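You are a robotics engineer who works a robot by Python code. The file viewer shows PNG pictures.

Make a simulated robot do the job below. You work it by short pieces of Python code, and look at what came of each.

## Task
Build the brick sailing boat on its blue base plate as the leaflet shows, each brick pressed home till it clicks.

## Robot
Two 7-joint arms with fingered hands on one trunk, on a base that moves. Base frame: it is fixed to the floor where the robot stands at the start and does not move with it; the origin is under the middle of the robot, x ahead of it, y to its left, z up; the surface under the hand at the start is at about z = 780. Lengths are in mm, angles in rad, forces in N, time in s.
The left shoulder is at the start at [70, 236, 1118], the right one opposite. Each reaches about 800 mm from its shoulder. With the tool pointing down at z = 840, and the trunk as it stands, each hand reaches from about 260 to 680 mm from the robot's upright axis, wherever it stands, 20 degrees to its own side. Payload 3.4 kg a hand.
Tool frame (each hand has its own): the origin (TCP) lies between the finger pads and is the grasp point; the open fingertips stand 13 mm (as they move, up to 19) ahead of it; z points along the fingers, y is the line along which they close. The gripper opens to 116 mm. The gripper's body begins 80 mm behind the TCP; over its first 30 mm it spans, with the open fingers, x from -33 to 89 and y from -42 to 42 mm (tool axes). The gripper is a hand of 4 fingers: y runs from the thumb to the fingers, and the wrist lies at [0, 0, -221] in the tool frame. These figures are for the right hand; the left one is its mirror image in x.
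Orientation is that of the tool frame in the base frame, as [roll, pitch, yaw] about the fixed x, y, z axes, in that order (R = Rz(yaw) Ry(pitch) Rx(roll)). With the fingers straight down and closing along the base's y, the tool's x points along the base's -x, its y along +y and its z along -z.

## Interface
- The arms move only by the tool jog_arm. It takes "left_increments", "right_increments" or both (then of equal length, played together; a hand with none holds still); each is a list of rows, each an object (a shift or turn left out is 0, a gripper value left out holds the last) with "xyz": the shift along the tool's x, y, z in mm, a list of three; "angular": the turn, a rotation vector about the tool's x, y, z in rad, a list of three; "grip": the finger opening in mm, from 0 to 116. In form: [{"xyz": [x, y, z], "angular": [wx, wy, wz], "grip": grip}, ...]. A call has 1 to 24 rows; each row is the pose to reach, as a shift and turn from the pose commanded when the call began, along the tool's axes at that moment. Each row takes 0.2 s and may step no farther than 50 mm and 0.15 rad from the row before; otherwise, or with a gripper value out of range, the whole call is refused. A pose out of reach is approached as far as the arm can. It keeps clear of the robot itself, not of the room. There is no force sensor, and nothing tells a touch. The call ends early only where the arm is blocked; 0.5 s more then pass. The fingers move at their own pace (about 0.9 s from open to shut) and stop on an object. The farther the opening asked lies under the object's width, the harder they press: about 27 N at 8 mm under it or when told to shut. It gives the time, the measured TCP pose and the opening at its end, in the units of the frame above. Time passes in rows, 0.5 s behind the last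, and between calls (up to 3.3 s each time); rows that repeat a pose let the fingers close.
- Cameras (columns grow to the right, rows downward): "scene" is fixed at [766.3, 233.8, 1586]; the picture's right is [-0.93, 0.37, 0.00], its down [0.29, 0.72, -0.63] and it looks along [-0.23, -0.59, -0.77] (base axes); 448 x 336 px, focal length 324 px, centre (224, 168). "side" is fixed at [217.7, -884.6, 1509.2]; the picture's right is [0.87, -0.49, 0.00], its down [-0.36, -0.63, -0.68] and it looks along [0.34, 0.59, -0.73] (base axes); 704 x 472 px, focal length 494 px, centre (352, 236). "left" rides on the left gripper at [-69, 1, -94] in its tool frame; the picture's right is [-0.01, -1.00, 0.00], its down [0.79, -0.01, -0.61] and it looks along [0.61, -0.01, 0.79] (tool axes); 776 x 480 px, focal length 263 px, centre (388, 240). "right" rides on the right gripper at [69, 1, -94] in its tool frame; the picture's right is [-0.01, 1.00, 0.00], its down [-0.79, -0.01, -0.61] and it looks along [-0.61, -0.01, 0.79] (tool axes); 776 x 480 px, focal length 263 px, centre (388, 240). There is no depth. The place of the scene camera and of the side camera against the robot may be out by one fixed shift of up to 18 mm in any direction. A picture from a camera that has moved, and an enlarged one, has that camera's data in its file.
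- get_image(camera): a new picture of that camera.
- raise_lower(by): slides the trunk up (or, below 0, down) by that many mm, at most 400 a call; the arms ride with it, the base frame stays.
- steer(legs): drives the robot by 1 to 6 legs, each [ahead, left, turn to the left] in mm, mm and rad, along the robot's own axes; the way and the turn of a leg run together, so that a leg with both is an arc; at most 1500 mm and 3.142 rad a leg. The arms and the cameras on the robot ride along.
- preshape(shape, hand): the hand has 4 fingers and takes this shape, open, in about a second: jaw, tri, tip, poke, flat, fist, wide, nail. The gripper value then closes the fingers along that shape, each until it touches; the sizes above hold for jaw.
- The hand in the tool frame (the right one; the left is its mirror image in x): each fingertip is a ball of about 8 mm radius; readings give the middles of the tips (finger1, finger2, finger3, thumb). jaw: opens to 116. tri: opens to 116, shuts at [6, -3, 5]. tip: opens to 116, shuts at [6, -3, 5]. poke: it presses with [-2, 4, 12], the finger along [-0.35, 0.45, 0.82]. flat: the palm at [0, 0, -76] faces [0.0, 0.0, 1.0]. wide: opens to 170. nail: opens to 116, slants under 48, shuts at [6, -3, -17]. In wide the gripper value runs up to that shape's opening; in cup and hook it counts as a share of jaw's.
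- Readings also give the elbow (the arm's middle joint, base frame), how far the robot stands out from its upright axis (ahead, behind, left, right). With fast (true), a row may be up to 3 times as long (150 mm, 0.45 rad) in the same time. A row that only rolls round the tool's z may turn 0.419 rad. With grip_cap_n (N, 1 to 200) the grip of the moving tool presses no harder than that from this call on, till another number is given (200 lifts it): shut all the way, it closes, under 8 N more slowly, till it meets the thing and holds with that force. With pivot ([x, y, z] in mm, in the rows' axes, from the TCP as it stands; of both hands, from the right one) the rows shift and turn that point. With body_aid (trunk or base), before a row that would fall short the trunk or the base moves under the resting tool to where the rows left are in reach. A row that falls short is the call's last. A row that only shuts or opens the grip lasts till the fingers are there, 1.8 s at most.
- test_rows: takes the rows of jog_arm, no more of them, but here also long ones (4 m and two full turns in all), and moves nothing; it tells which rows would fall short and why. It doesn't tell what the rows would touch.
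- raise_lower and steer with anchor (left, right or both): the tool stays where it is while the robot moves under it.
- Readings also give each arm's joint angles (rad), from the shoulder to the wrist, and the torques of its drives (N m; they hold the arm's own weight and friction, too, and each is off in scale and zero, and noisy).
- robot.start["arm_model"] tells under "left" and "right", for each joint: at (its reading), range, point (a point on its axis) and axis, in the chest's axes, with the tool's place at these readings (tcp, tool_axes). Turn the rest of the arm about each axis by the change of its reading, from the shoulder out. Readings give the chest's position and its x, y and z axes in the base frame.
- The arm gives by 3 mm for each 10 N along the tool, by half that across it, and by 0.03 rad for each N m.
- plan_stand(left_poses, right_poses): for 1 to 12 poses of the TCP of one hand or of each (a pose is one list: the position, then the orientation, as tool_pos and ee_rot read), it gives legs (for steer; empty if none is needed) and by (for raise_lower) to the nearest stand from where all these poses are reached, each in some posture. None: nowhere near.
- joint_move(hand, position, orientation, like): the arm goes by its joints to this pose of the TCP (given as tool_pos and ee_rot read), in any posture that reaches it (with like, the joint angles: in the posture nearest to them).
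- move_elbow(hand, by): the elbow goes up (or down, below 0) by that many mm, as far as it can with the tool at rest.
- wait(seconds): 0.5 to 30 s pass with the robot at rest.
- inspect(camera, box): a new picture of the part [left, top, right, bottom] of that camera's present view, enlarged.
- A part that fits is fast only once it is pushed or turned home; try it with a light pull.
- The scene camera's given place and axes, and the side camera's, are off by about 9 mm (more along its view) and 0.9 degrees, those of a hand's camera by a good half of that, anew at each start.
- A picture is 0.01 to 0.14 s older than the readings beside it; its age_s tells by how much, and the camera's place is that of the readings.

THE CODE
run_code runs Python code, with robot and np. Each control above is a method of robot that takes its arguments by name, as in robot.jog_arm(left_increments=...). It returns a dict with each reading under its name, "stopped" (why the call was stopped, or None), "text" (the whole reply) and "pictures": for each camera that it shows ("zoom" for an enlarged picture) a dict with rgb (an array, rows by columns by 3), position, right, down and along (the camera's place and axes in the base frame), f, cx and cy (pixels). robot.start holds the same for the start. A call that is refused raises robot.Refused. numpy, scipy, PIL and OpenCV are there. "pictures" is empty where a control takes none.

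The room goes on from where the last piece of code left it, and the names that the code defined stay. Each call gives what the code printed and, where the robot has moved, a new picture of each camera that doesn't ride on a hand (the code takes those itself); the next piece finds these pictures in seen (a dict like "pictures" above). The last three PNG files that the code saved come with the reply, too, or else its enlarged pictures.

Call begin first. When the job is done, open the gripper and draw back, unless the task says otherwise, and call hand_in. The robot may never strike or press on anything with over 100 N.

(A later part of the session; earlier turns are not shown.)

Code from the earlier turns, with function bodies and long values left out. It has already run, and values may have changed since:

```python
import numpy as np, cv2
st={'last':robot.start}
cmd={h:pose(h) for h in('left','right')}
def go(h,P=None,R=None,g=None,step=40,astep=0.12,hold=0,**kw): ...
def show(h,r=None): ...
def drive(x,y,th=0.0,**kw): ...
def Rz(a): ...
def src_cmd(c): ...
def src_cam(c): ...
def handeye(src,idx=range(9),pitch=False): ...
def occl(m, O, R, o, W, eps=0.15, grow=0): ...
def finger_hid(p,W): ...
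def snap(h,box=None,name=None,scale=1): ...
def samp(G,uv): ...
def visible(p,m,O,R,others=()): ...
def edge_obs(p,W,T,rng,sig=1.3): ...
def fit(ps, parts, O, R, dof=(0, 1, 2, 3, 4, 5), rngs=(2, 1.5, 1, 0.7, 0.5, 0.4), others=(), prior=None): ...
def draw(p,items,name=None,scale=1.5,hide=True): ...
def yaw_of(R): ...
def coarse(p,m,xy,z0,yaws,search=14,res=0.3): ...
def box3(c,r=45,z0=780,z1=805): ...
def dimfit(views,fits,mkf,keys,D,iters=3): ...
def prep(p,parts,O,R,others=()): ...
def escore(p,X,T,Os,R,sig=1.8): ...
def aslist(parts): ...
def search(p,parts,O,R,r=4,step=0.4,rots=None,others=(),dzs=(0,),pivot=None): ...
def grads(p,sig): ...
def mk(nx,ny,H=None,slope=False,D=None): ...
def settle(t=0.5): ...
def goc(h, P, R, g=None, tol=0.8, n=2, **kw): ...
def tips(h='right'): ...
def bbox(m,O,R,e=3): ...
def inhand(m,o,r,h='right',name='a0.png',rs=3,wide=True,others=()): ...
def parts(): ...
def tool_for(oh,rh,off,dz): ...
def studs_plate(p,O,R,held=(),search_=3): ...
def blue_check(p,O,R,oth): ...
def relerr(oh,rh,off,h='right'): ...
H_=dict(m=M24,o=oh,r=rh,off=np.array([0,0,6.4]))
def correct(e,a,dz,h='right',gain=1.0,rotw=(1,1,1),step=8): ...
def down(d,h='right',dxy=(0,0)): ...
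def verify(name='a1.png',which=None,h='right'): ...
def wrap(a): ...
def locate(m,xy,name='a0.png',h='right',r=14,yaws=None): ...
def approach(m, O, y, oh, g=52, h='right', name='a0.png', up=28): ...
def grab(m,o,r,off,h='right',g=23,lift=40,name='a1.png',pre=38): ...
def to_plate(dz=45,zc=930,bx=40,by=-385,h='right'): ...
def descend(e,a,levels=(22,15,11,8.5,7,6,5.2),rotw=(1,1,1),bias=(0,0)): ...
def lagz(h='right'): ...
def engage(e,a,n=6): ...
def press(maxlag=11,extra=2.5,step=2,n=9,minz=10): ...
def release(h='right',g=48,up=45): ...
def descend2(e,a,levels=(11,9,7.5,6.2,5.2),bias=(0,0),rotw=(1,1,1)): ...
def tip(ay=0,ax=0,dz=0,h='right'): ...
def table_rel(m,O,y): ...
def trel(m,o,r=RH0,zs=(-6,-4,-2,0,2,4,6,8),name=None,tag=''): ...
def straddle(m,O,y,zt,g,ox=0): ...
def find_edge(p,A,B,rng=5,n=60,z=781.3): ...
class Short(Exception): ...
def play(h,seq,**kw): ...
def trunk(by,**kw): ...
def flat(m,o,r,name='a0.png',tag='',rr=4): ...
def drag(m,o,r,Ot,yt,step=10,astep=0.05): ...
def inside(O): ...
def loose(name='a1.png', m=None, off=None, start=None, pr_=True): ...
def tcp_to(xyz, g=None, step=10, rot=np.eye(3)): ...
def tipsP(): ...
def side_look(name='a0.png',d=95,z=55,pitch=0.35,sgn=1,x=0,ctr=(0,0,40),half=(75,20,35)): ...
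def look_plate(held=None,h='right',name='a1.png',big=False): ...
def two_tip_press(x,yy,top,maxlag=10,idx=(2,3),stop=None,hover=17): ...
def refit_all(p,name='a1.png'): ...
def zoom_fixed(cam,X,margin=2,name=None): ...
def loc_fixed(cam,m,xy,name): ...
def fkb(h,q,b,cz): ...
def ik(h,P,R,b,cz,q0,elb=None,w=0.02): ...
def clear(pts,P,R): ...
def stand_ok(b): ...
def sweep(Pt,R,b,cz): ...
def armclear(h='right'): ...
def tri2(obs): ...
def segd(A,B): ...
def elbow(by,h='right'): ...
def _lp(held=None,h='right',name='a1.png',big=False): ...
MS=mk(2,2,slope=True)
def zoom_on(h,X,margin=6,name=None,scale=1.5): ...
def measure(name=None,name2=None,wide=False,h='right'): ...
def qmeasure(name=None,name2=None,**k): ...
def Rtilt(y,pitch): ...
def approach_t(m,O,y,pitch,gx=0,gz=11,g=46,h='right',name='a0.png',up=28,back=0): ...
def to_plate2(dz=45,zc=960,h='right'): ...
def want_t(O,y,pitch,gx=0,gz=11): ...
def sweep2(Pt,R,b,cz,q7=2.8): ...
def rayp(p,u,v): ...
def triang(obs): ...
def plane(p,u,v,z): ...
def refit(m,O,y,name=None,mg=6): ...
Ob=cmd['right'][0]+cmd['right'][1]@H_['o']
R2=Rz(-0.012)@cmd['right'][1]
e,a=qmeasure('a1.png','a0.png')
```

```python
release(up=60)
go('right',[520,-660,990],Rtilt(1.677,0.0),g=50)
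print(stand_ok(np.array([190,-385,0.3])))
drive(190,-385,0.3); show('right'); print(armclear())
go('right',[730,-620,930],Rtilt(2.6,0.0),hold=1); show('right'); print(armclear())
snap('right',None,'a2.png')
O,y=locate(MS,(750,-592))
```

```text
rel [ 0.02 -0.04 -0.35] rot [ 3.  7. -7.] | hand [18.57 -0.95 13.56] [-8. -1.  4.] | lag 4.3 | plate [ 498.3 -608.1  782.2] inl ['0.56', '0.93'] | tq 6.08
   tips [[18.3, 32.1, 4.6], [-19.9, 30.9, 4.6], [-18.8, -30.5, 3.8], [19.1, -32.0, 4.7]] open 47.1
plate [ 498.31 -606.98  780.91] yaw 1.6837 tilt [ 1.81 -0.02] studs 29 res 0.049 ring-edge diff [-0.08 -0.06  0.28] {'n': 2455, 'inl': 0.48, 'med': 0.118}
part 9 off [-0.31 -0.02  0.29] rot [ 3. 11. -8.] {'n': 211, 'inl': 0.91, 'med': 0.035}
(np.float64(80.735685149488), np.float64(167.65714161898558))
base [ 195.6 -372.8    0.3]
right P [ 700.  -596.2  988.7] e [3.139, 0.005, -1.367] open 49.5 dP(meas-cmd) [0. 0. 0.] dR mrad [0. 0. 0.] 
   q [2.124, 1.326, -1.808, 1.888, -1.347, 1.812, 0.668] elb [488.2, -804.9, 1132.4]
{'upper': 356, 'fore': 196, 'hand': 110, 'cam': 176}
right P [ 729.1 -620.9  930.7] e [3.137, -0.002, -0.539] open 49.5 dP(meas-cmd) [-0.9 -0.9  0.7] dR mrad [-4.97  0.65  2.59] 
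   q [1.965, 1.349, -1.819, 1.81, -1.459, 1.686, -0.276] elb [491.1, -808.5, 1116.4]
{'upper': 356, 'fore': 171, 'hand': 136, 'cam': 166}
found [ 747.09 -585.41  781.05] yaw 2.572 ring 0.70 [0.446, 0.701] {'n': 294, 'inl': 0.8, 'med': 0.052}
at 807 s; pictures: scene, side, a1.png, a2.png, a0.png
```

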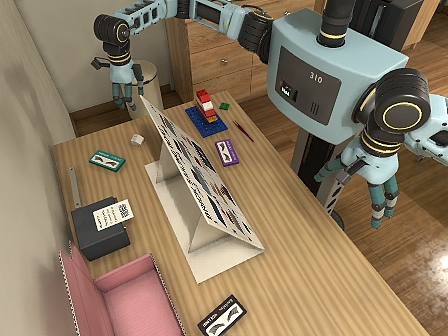

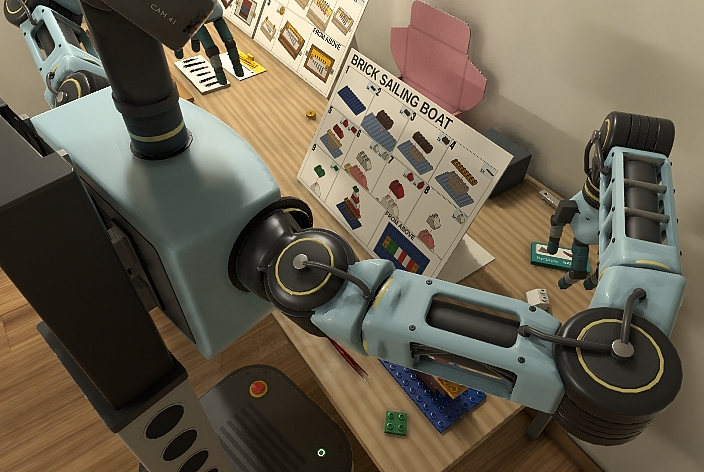

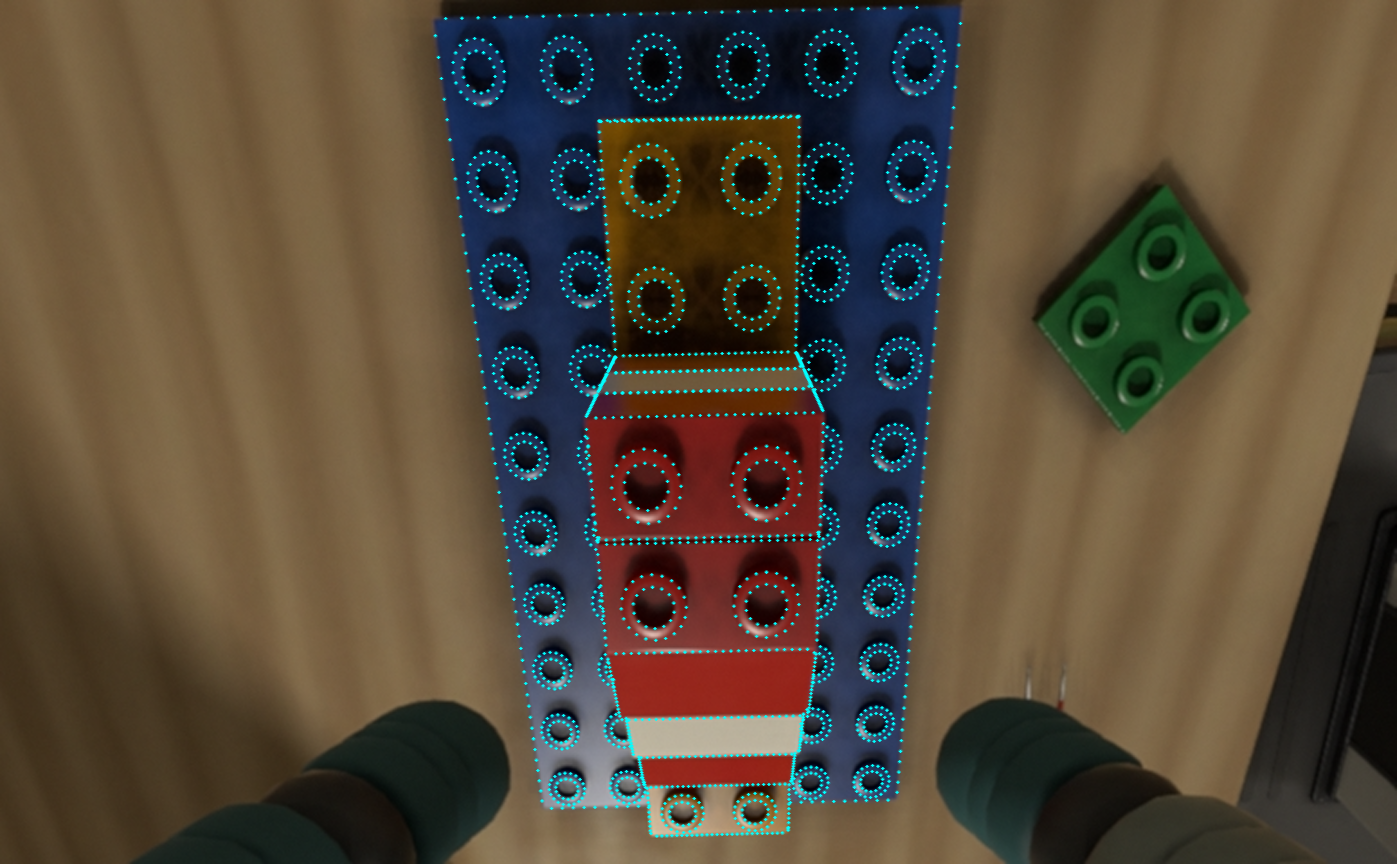

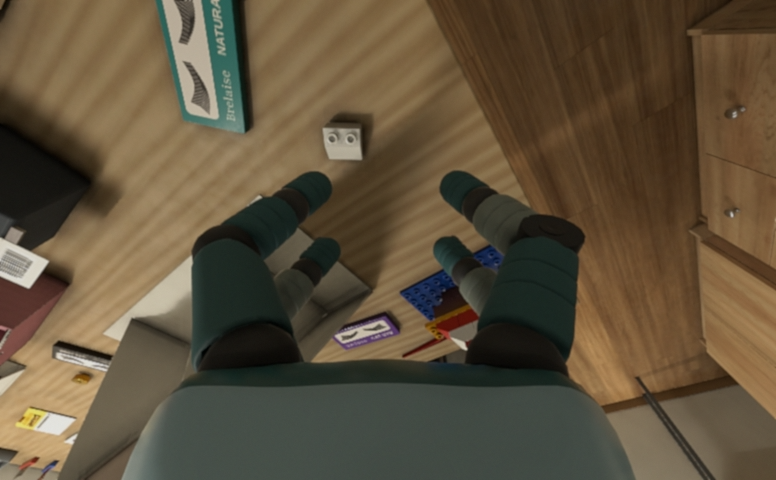

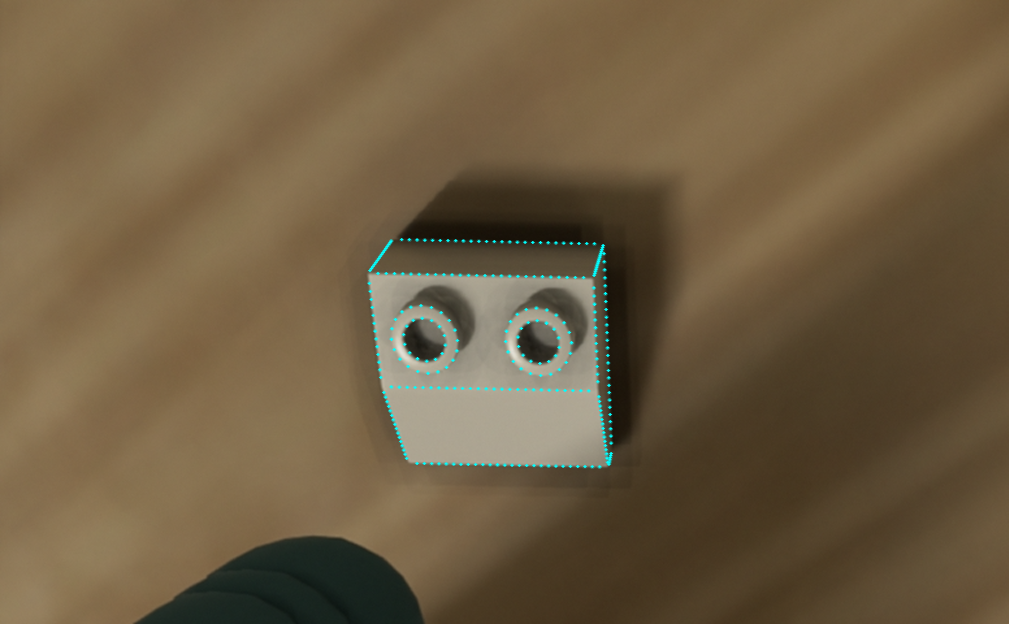

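```python
Pw,Rw=want_t(O,y,0.15,gx=-0.5,gz=11.5)
go('right',[Pw[0],Pw[1]-12,870],Rw,hold=1); print(armclear())
o,r,gp=approach_t(MS,O,y,0.15,gx=-0.5,gz=11.5,g=48); show('right')
```

```text
{'upper': 344, 'fore': 134, 'hand': 123, 'cam': 158}
{'upper': 333, 'fore': 120, 'hand': 120, 'cam': 165}
{'upper': 331, 'fore': 119, 'hand': 119, 'cam': 165}
pinch point in brick [ 0.24 -0.58 11.57] {'n': 262, 'inl': 0.77, 'med': 0.034}
right P [ 733.3 -574.3  801.1] e [-3.137, 0.153, -0.561] open 47.7 dP(meas-cmd) [0.81 0.66 0.87] dR mrad [ 1.62 -2.21  4.38] 
   q [1.726, 1.185, -1.965, 1.665, -1.384, 1.351, -0.281] elb [521.2, -779.1, 1095.4]
at 812 s; pictures: scene, side, a0.png
```

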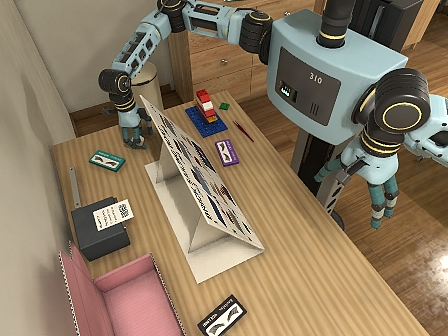

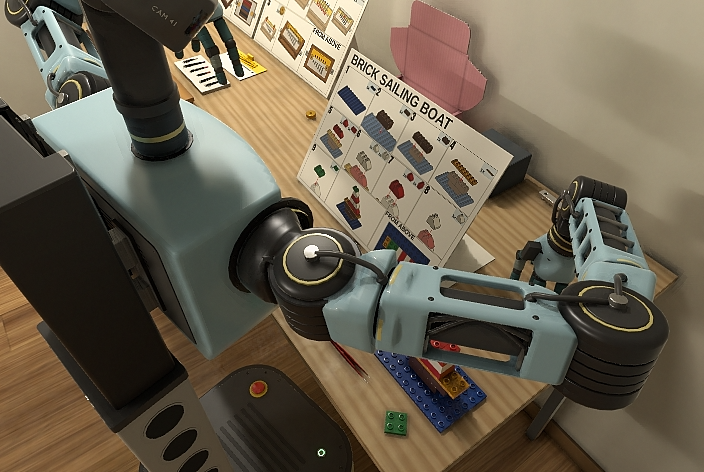

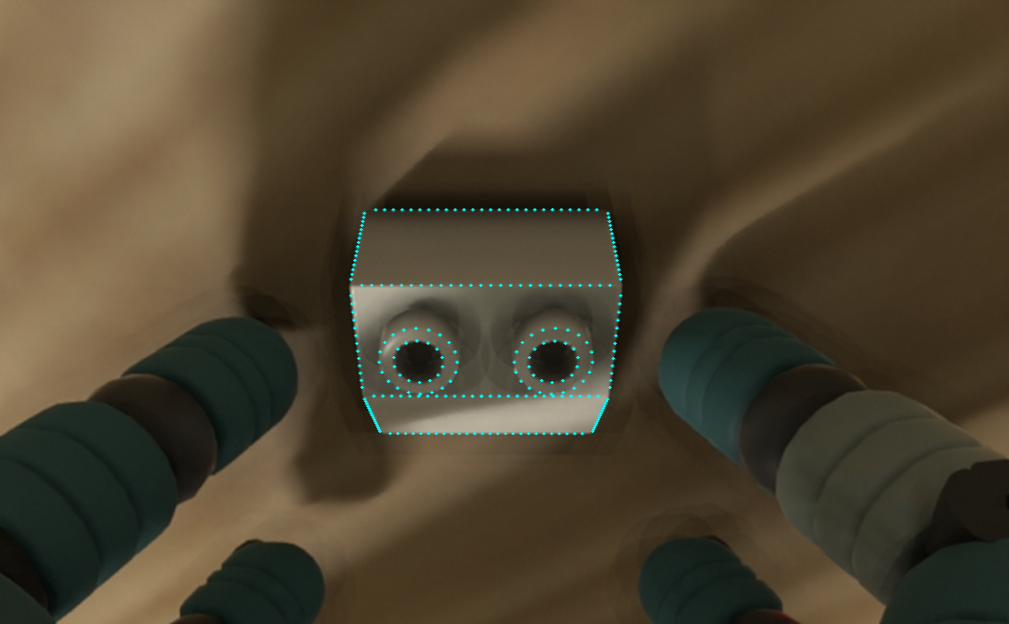

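```python
grab(MS,o,r,[-16,0,108.8],g=10,lift=40,name='a2.png')
go('right',[735,-620,900]); go('right',[700,-650,1000],Rtilt(1.8,0.15)); show('right'); print(armclear())
drive(40,-385,0.2); show('right')
e,a=to_plate2(45,1000)
```

```text
tips [[19.0, 21.2, 5.3], [-18.9, 4.6, -0.9], [-19.0, -5.0, -0.9], [19.1, -18.6, 3.4]] open 23.1
in hand [21.2  -0.06 15.83] tilt/yaw mrad [-28.52 155.99  -8.63] {'n': 236, 'inl': 0.9, 'med': 0.037}
right P [ 698.6 -651.7  999.6] e [-3.138, 0.148, -1.346] open 22.8 dP(meas-cmd) [-1.4 -1.7 -0.4] dR mrad [-1.15 -3.91 -4.94] 
   q [2.107, 1.487, -1.73, 1.791, -1.3, 1.861, 0.442] elb [455.2, -825.7, 1107.7]
{'upper': 364, 'fore': 261, 'hand': 166, 'cam': 246}
base [  38.3 -380.6    0.2]
right P [ 512.3 -704.8  999. ] e [-3.139, 0.149, -1.441] open 22.8 dP(meas-cmd) [0. 0. 0.] dR mrad [0. 0. 0.] 
   q [2.107, 1.485, -1.73, 1.789, -1.299, 1.861, 0.44] elb [254.4, -852.7, 1110.1]
right P [ 499.1 -604.9  953.7] e [3.114, 0.162, -1.455] open 23.1 dP(meas-cmd) [-0.9   0.23  0.12] dR mrad [ 5.9  -1.58 -3.64] 
   q [1.957, 1.367, -1.726, 1.986, -1.269, 1.658, 0.728] elb [285.0, -841.0, 1116.1]
in hand [21.51 -0.39 15.65] tilt/yaw mrad [-12.67 163.7  -12.4 ] {'n': 242, 'inl': 0.8, 'med': 0.065}
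plate [ 498.45 -607.64  782.77] yaw 1.6824 tilt [-0.68 -3.13] studs 16 res 0.034 ring-edge diff [ 0.   -0.02  0.14] {'n': 1601, 'inl': 0.55, 'med': 0.105}
  REL pos [ 0.41 -1.14 43.26] rot mrad [16.63  4.93 -4.67]
at 824 s; pictures: scene, side, a2.png, a0.png, a1.png
```

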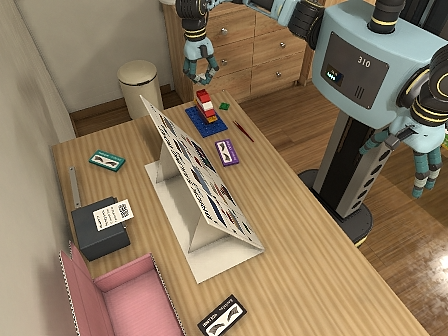

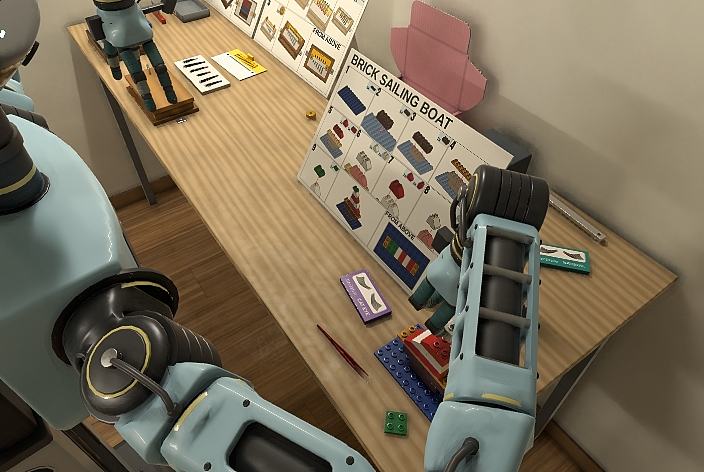

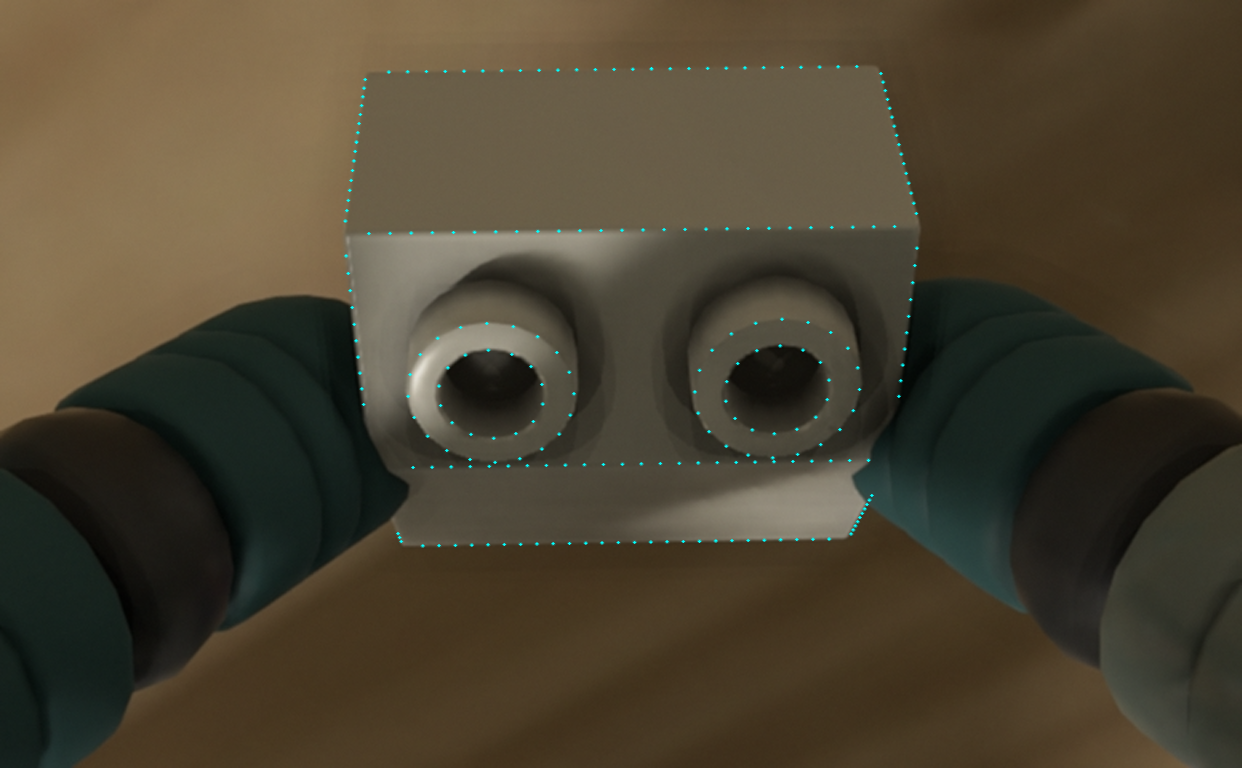

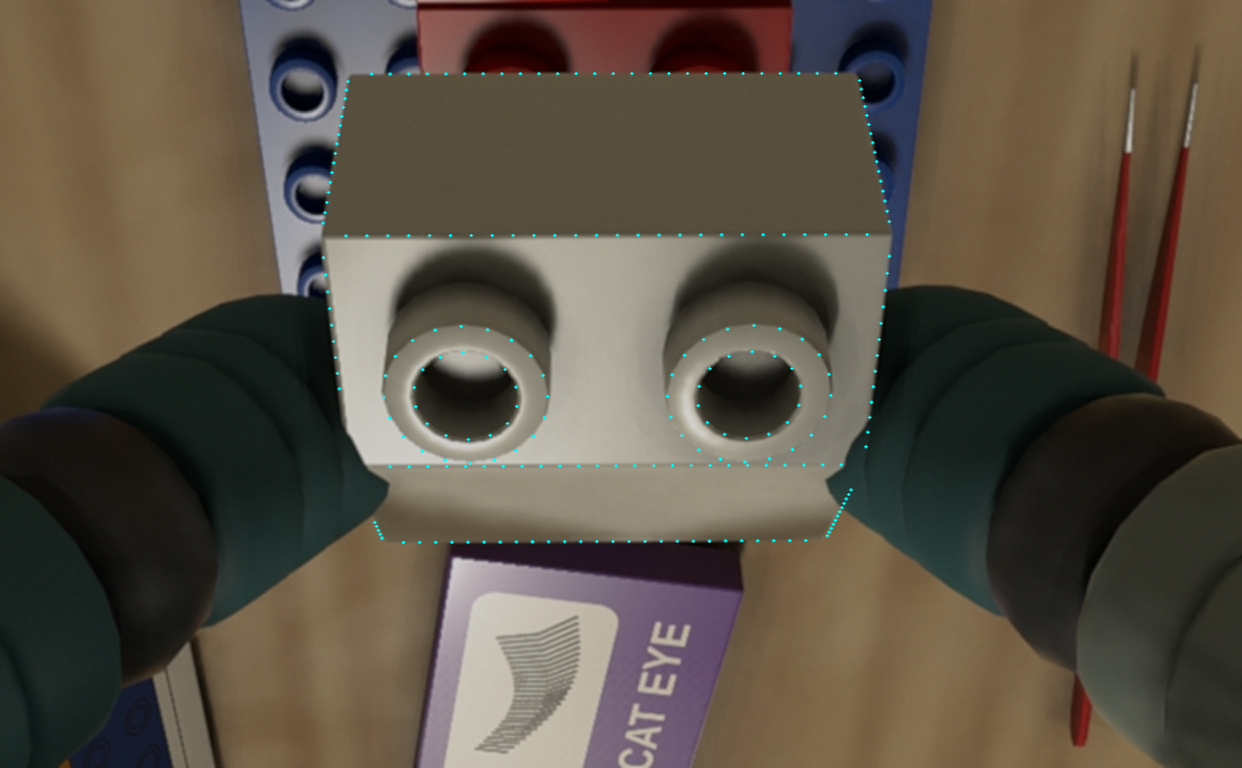

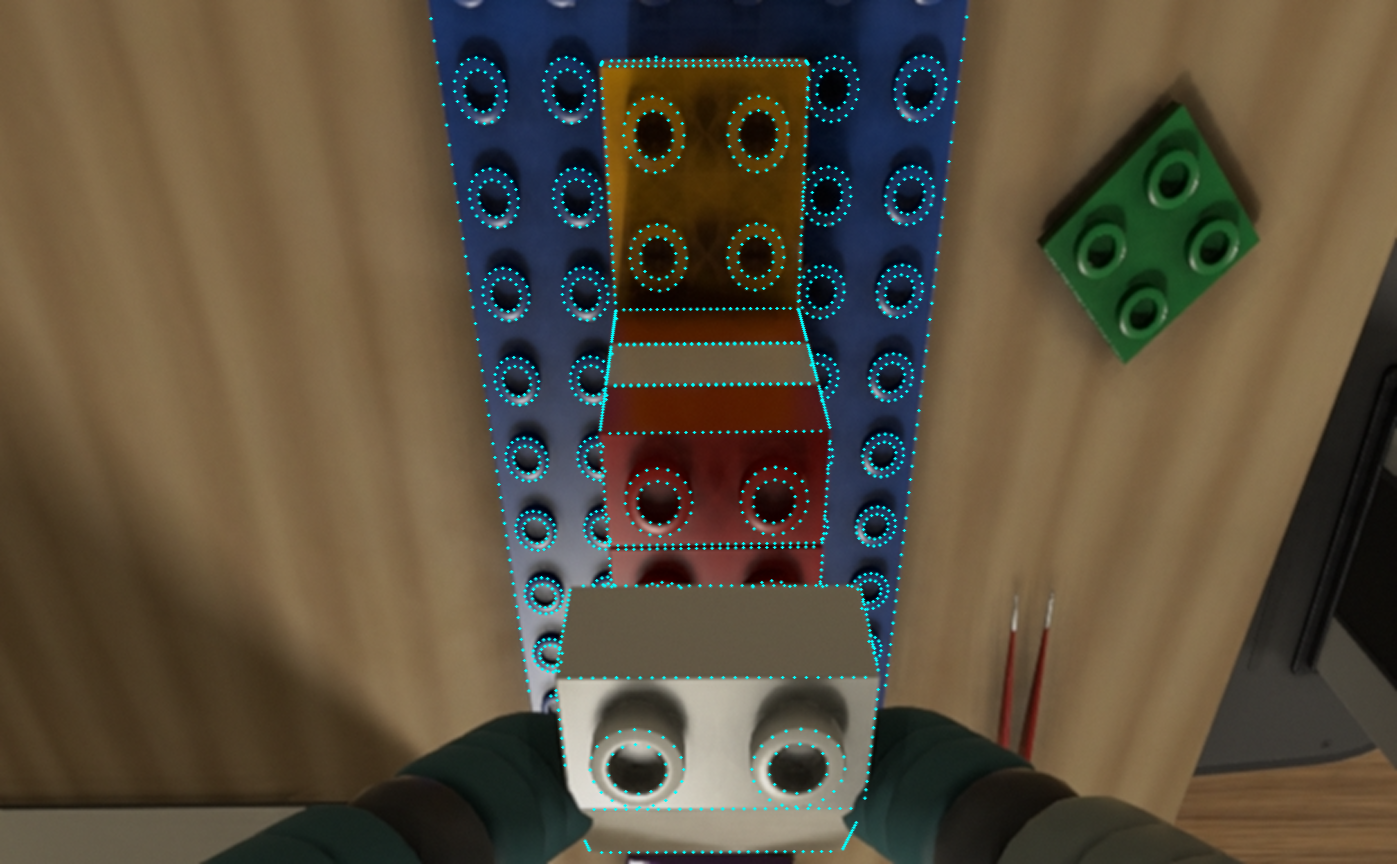

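```python
e,a=descend(e,a,bias=(-0.2,0))
e,a=engage(e,a,n=5)
e,a=qmeasure('a1.png','a0.png')
```

```text
rel [ 0.15 -2.12 24.03] rot [  5. -12.  28.] | hand [20.72 -0.6  15.74] [ -4. 147.  20.] | lag 0.4 | plate [ 498.2 -608.4  781.1] inl ['0.57', '0.82'] | tq 7.16
rel [ 0.86 -0.37 15.38] rot [4. 0. 8.] | hand [20.68 -0.62 15.72] [ -5. 145.  20.] | lag 0.8 | plate [ 498.3 -608.1  781.2] inl ['0.6', '0.8'] | tq 7.25
rel [ 0.07 -0.11  9.62] rot [39.  7. -4.] | hand [20.96 -0.9  15.8 ] [ 28. 152.  14.] | lag -1.4 | plate [ 499.3 -607.6  780.2] inl ['0.59', '0.84'] | tq 7.0
rel [-0.17 -0.44  8.93] rot [16.  1. -4.] | hand [20.98 -0.96 15.76] [ 27. 153.  15.] | lag -0.9 | plate [ 497.5 -607.   780.3] inl ['0.59', '0.83'] | tq 6.8
rel [-1.   -0.02  6.8 ] rot [11.  5. -4.] | hand [20.97 -0.93 15.77] [ 28. 153.  15.] | lag -0.7 | plate [ 497.7 -608.1  780.7] inl ['0.6', '0.83'] | tq 6.81
rel [-0.54  0.85  6.22] rot [ 12.  15. -20.] | hand [21.42 -0.84 15.71] [ 29. 163.  -1.] | lag 0.4 | plate [ 498.5 -607.6  781.6] inl ['0.61', '0.83'] | tq 6.77
rel [ 0.4  -1.09  5.69] rot [  1.  11. -11.] | hand [21.42 -0.85 15.72] [ 28. 164.  -1.] | lag -0.1 | plate [ 496.9 -607.4  780.6] inl ['0.61', '0.83'] | tq 6.79
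rel [-1.47  0.09  4.62] rot [  1.  11. -12.] | hand [21.41 -0.86 15.7 ] [ 28. 163.  -2.] | lag 0.8 | plate [ 497.9 -608.1  781.7] inl ['0.57', '0.83'] | tq 6.83
rel [-0.2  -0.08  3.85] rot [ 2. 19. -6.] | hand [21.51 -0.86 15.64] [ 29. 170.   1.] | lag 0.6 | plate [ 496.6 -606.8  781.3] inl ['0.59', '0.85'] | tq 6.44
rel [-0.18 -0.07  3.37] rot [-2. 13. -3.] | hand [21.34 -0.93 15.54] [ 27. 163.   3.] | lag 1.1 | plate [ 496.8 -607.   781.4] inl ['0.59', '0.85'] | tq 5.61
rel [-0.21 -0.06  3.43] rot [-2. 12. -3.] | hand [21.34 -0.93 15.53] [ 27. 163.   3.] | lag 1.1 | plate [ 496.8 -607.   781.3] inl ['0.59', '0.84'] | tq 5.61
at 837 s; pictures: scene, side, a1.png, a0.png
```

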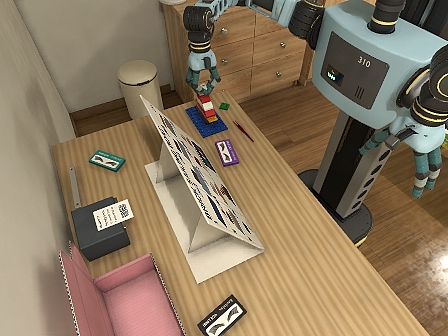

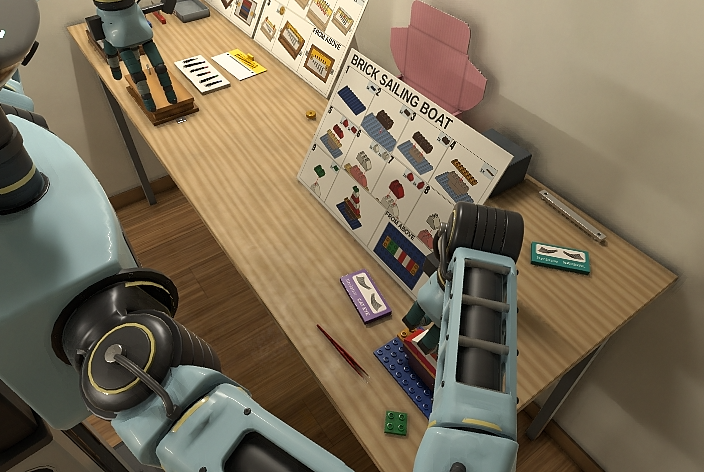

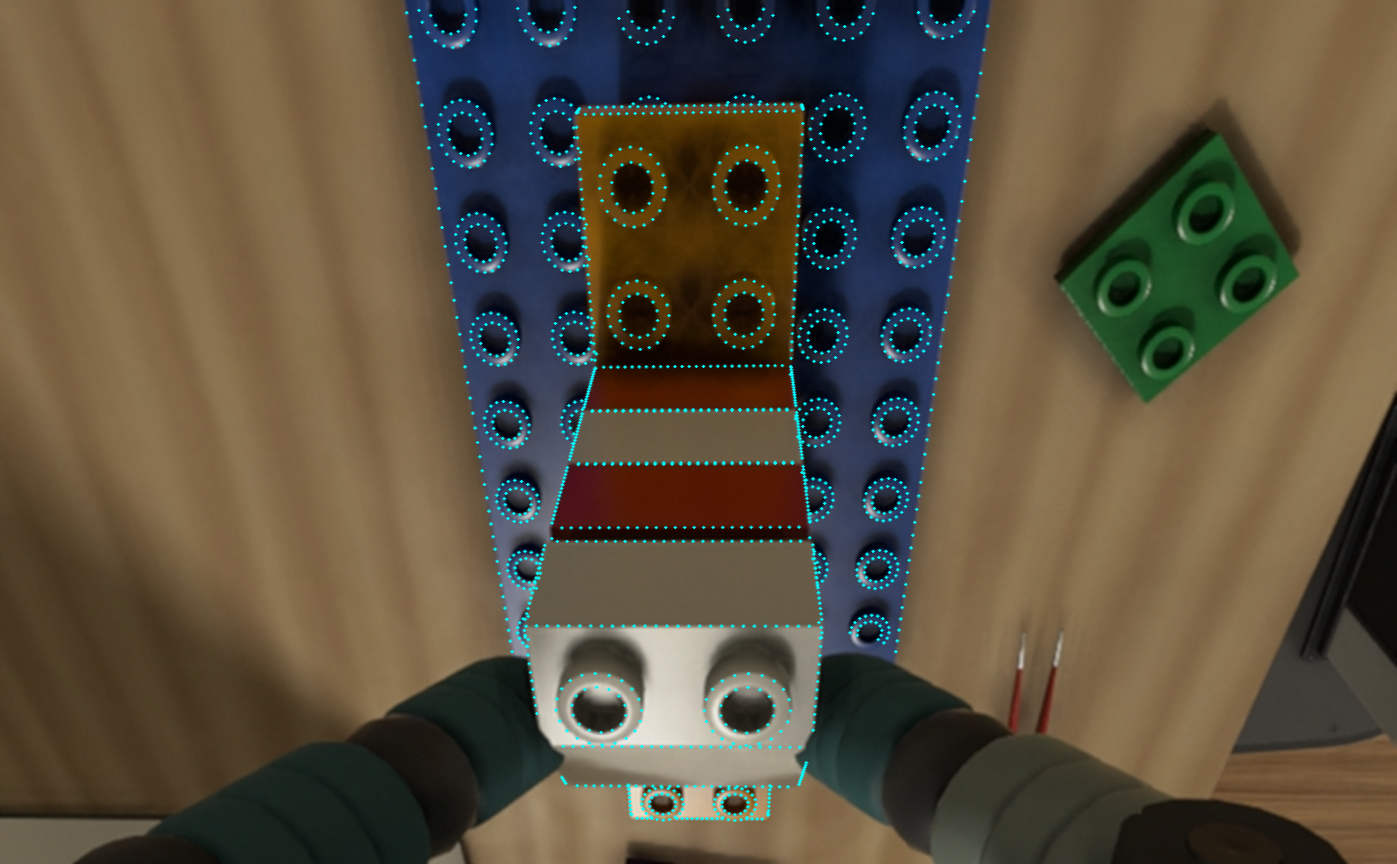

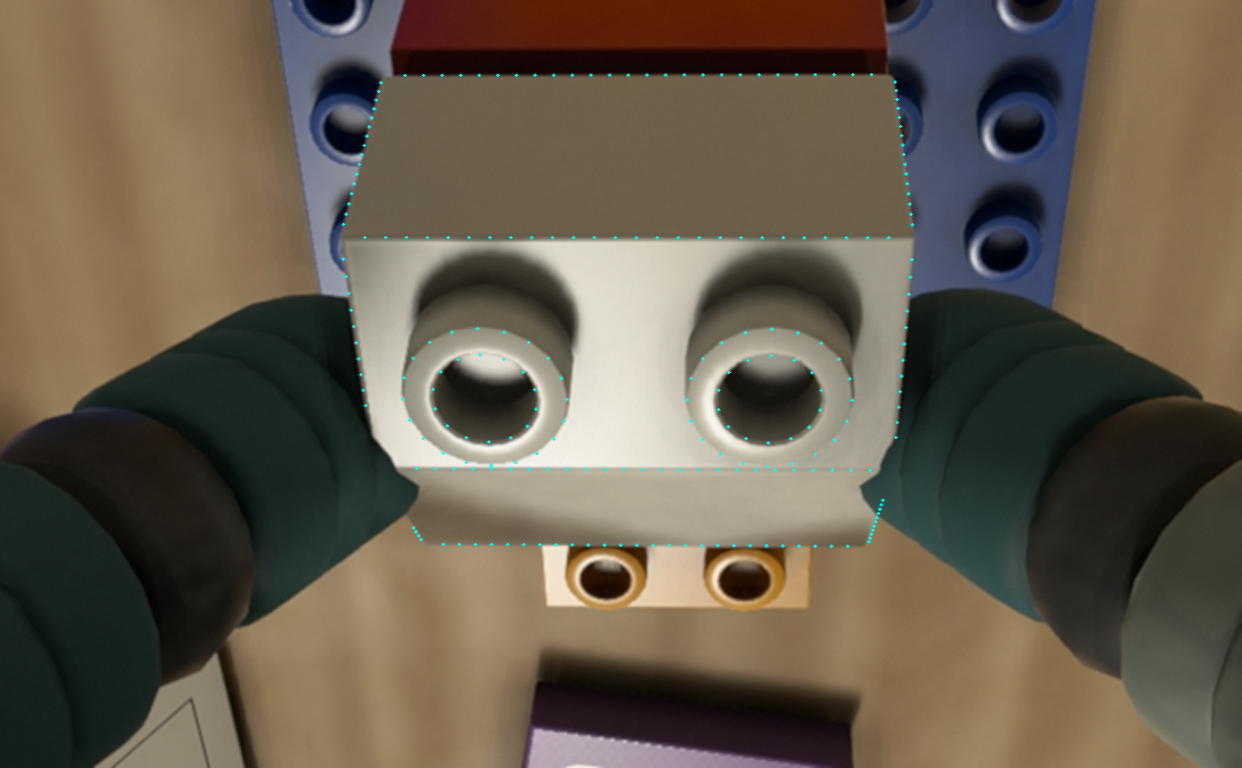

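```python
st['lag0']=0.0
e,a=press(step=1.5,n=10)
e,a=qmeasure('a1.png','a0.png')
```

```text
rel [-0.11 -0.11  3.18] rot [-6. 18. -3.] | hand [21.35 -0.91 15.39] [ 22. 167.   4.] | lag 3.7 | plate [ 497.2 -607.9  782.9] inl ['0.58', '0.83'] | tq 5.11
rel [-0.15 -0.11  3.04] rot [-8. 13. -2.] | hand [21.23 -0.93 15.26] [ 22. 161.   5.] | lag 4.9 | plate [ 497.  -607.8  782.9] inl ['0.58', '0.82'] | tq 4.52
rel [-0.2  -0.13  2.47] rot [-12.  47.  -2.] | hand [21.66 -0.88 14.91] [ 18. 193.   5.] | lag 3.9 | plate [ 497.8 -606.5  781.3] inl ['0.58', '0.8'] | tq 3.48
rel [-0.26 -0.13  1.05] rot [-9. 60. -2.] | hand [21.89 -0.84 14.77] [ 20. 205.   6.] | lag 3.3 | plate [ 497.8 -607.8  780.7] inl ['0.56', '0.8'] | tq 3.43
rel [-0.18 -0.12  0.29] rot [-4. 23. -2.] | hand [21.39 -0.6  14.84] [ 25. 168.   6.] | lag 4.2 | plate [ 497.1 -606.1  780.9] inl ['0.55', '0.81'] | tq 3.1
rel [-0.06 -0.07 -0.06] rot [ 6.  9. -2.] | hand [21.18 -0.69 14.55] [ 35. 152.   4.] | lag 7.0 | plate [ 497.1 -607.3  781.9] inl ['0.59', '0.85'] | tq 1.44
rel [-0.08 -0.07 -0.01] rot [ 5. 10. -2.] | hand [21.19 -0.69 14.5 ] [ 35. 152.   4.] | lag 7.0 | plate [ 497.1 -607.3  781.9] inl ['0.59', '0.82'] | tq 1.44
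at 844 s; pictures: scene, side, a1.png, a0.png
```

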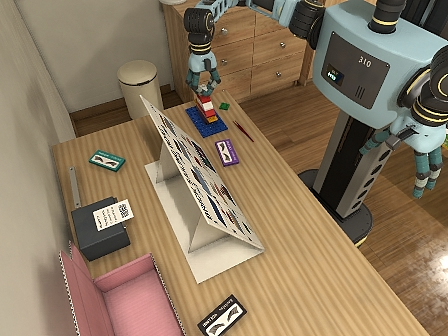

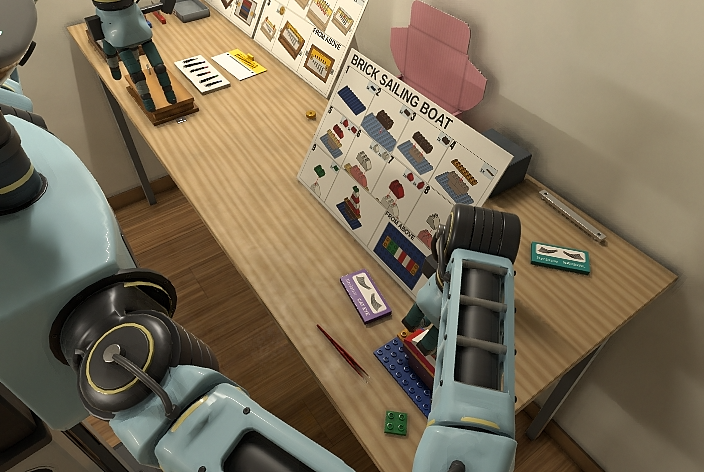

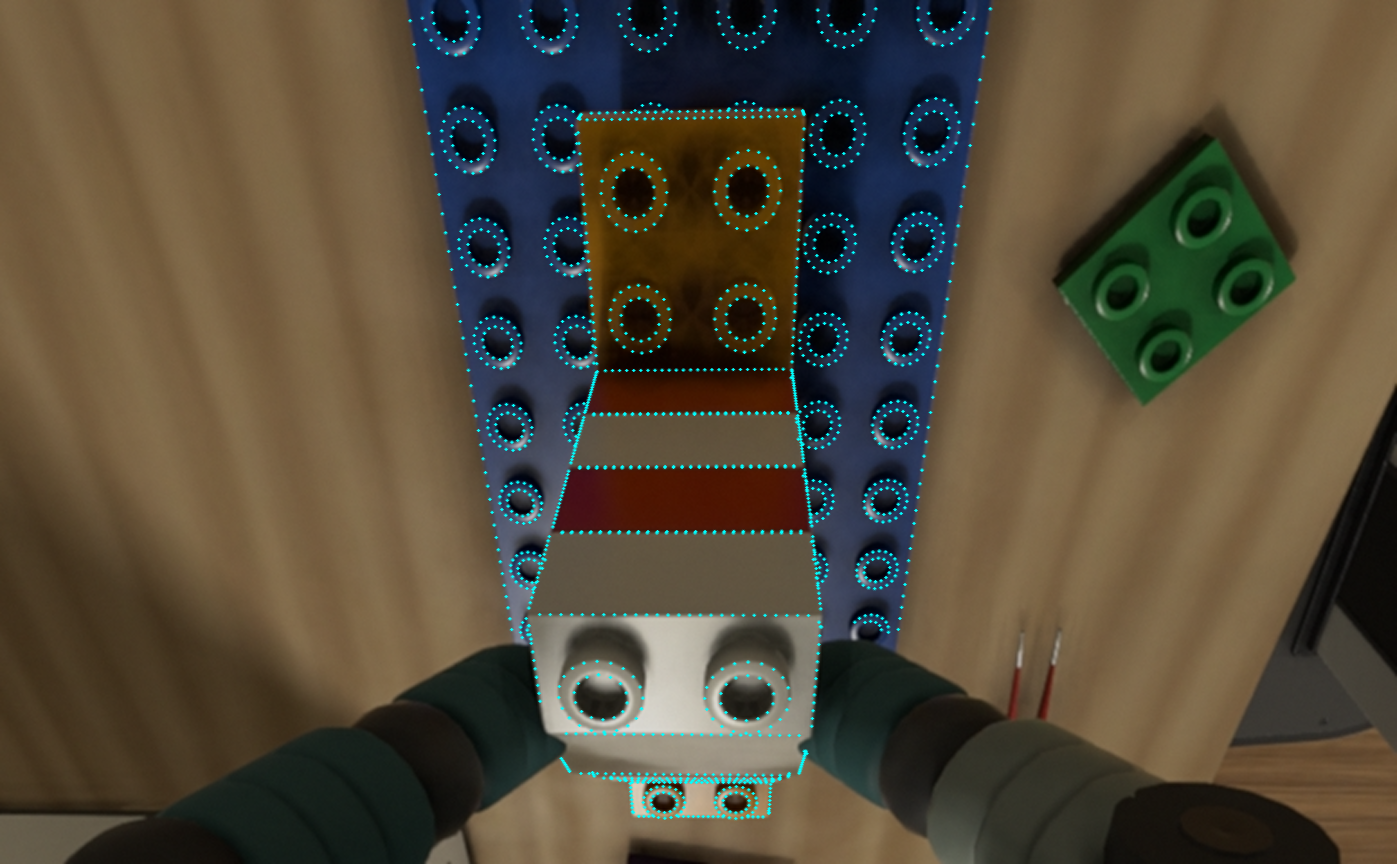

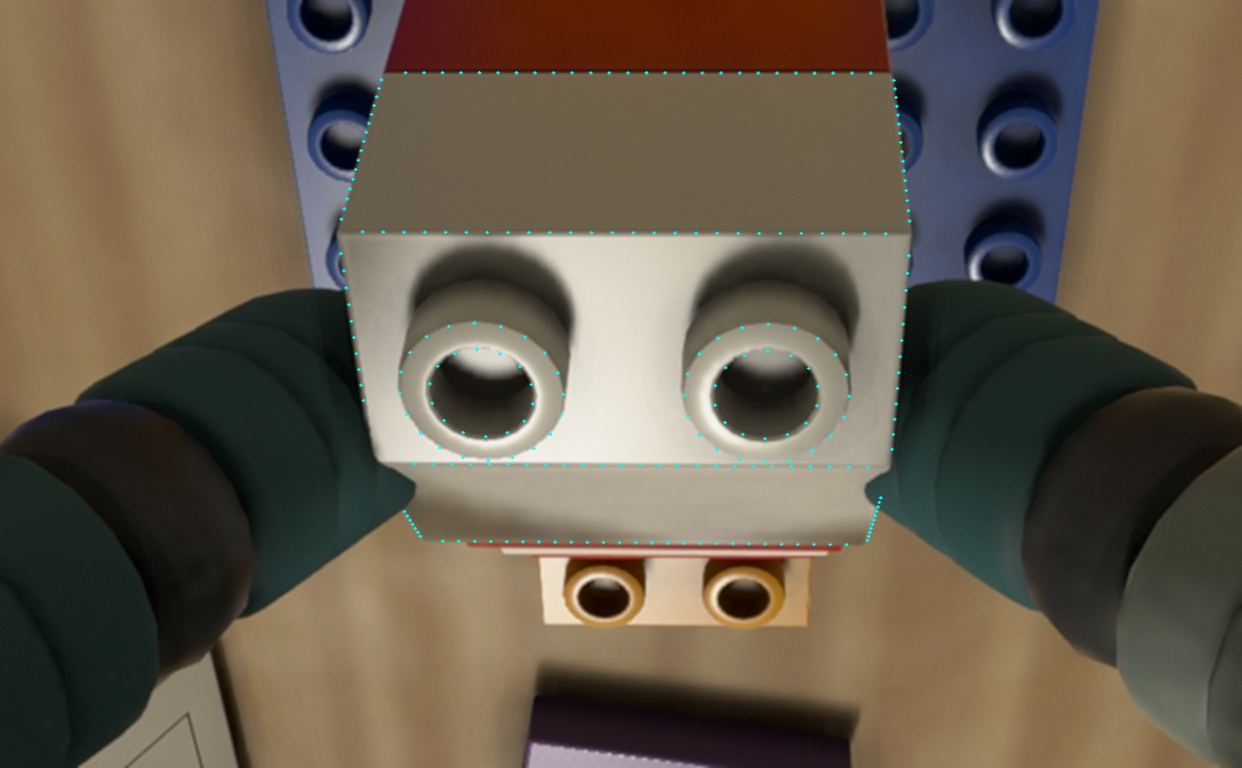

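```python
release(up=60)
go('right',[440,-520,1000],Rtilt(1.677,0.0),g=60)
drive(-20,-200,0.15)
go('right',[430,-300,960],Rtilt(0.1,0.45),g=110,hold=1); show('right'); print(armclear())
p=snap('right',None,'a2.png',2)
```

```text
rel [-0.06 -0.06 -0.18] rot [ 6. 11.  0.] | hand [21.29 -0.67 15.19] [ 32. 160.   6.] | lag 2.3 | plate [ 498.5 -607.5  782. ] inl ['0.56', '0.84'] | tq 4.84
   tips [[19.1, 33.0, 4.0], [-18.5, 30.9, 4.9], [-19.8, -31.8, 4.2], [18.6, -32.1, 4.7]] open 48.1
plate [ 496.77 -606.81  780.24] yaw 1.6794 tilt [-0.81 -0.75] studs 23 res 0.038 ring-edge diff [-0.01 -0.06  0.11] {'n': 2191, 'inl': 0.53, 'med': 0.115}
part 10 off [-0.2   0.04  0.35] rot [ 3.  5. -3.] {'n': 263, 'inl': 0.94, 'med': 0.033}
base [ -15.6  -203.2     0.15]
right P [ 429.8 -300.2  960.6] e [3.14, 0.454, -3.041] open 110.5 dP(meas-cmd) [-0.2 -0.2  0.6] dR mrad [ 1.83 -3.84  1.29] 
   q [1.908, 1.018, -1.662, 2.363, -1.758, 1.504, 2.976] elb [279.8, -610.6, 1147.0]
{'upper': 448, 'fore': 373, 'hand': 189, 'cam': 320}
at 855 s; pictures: scene, side, a1.png, a2.png
```

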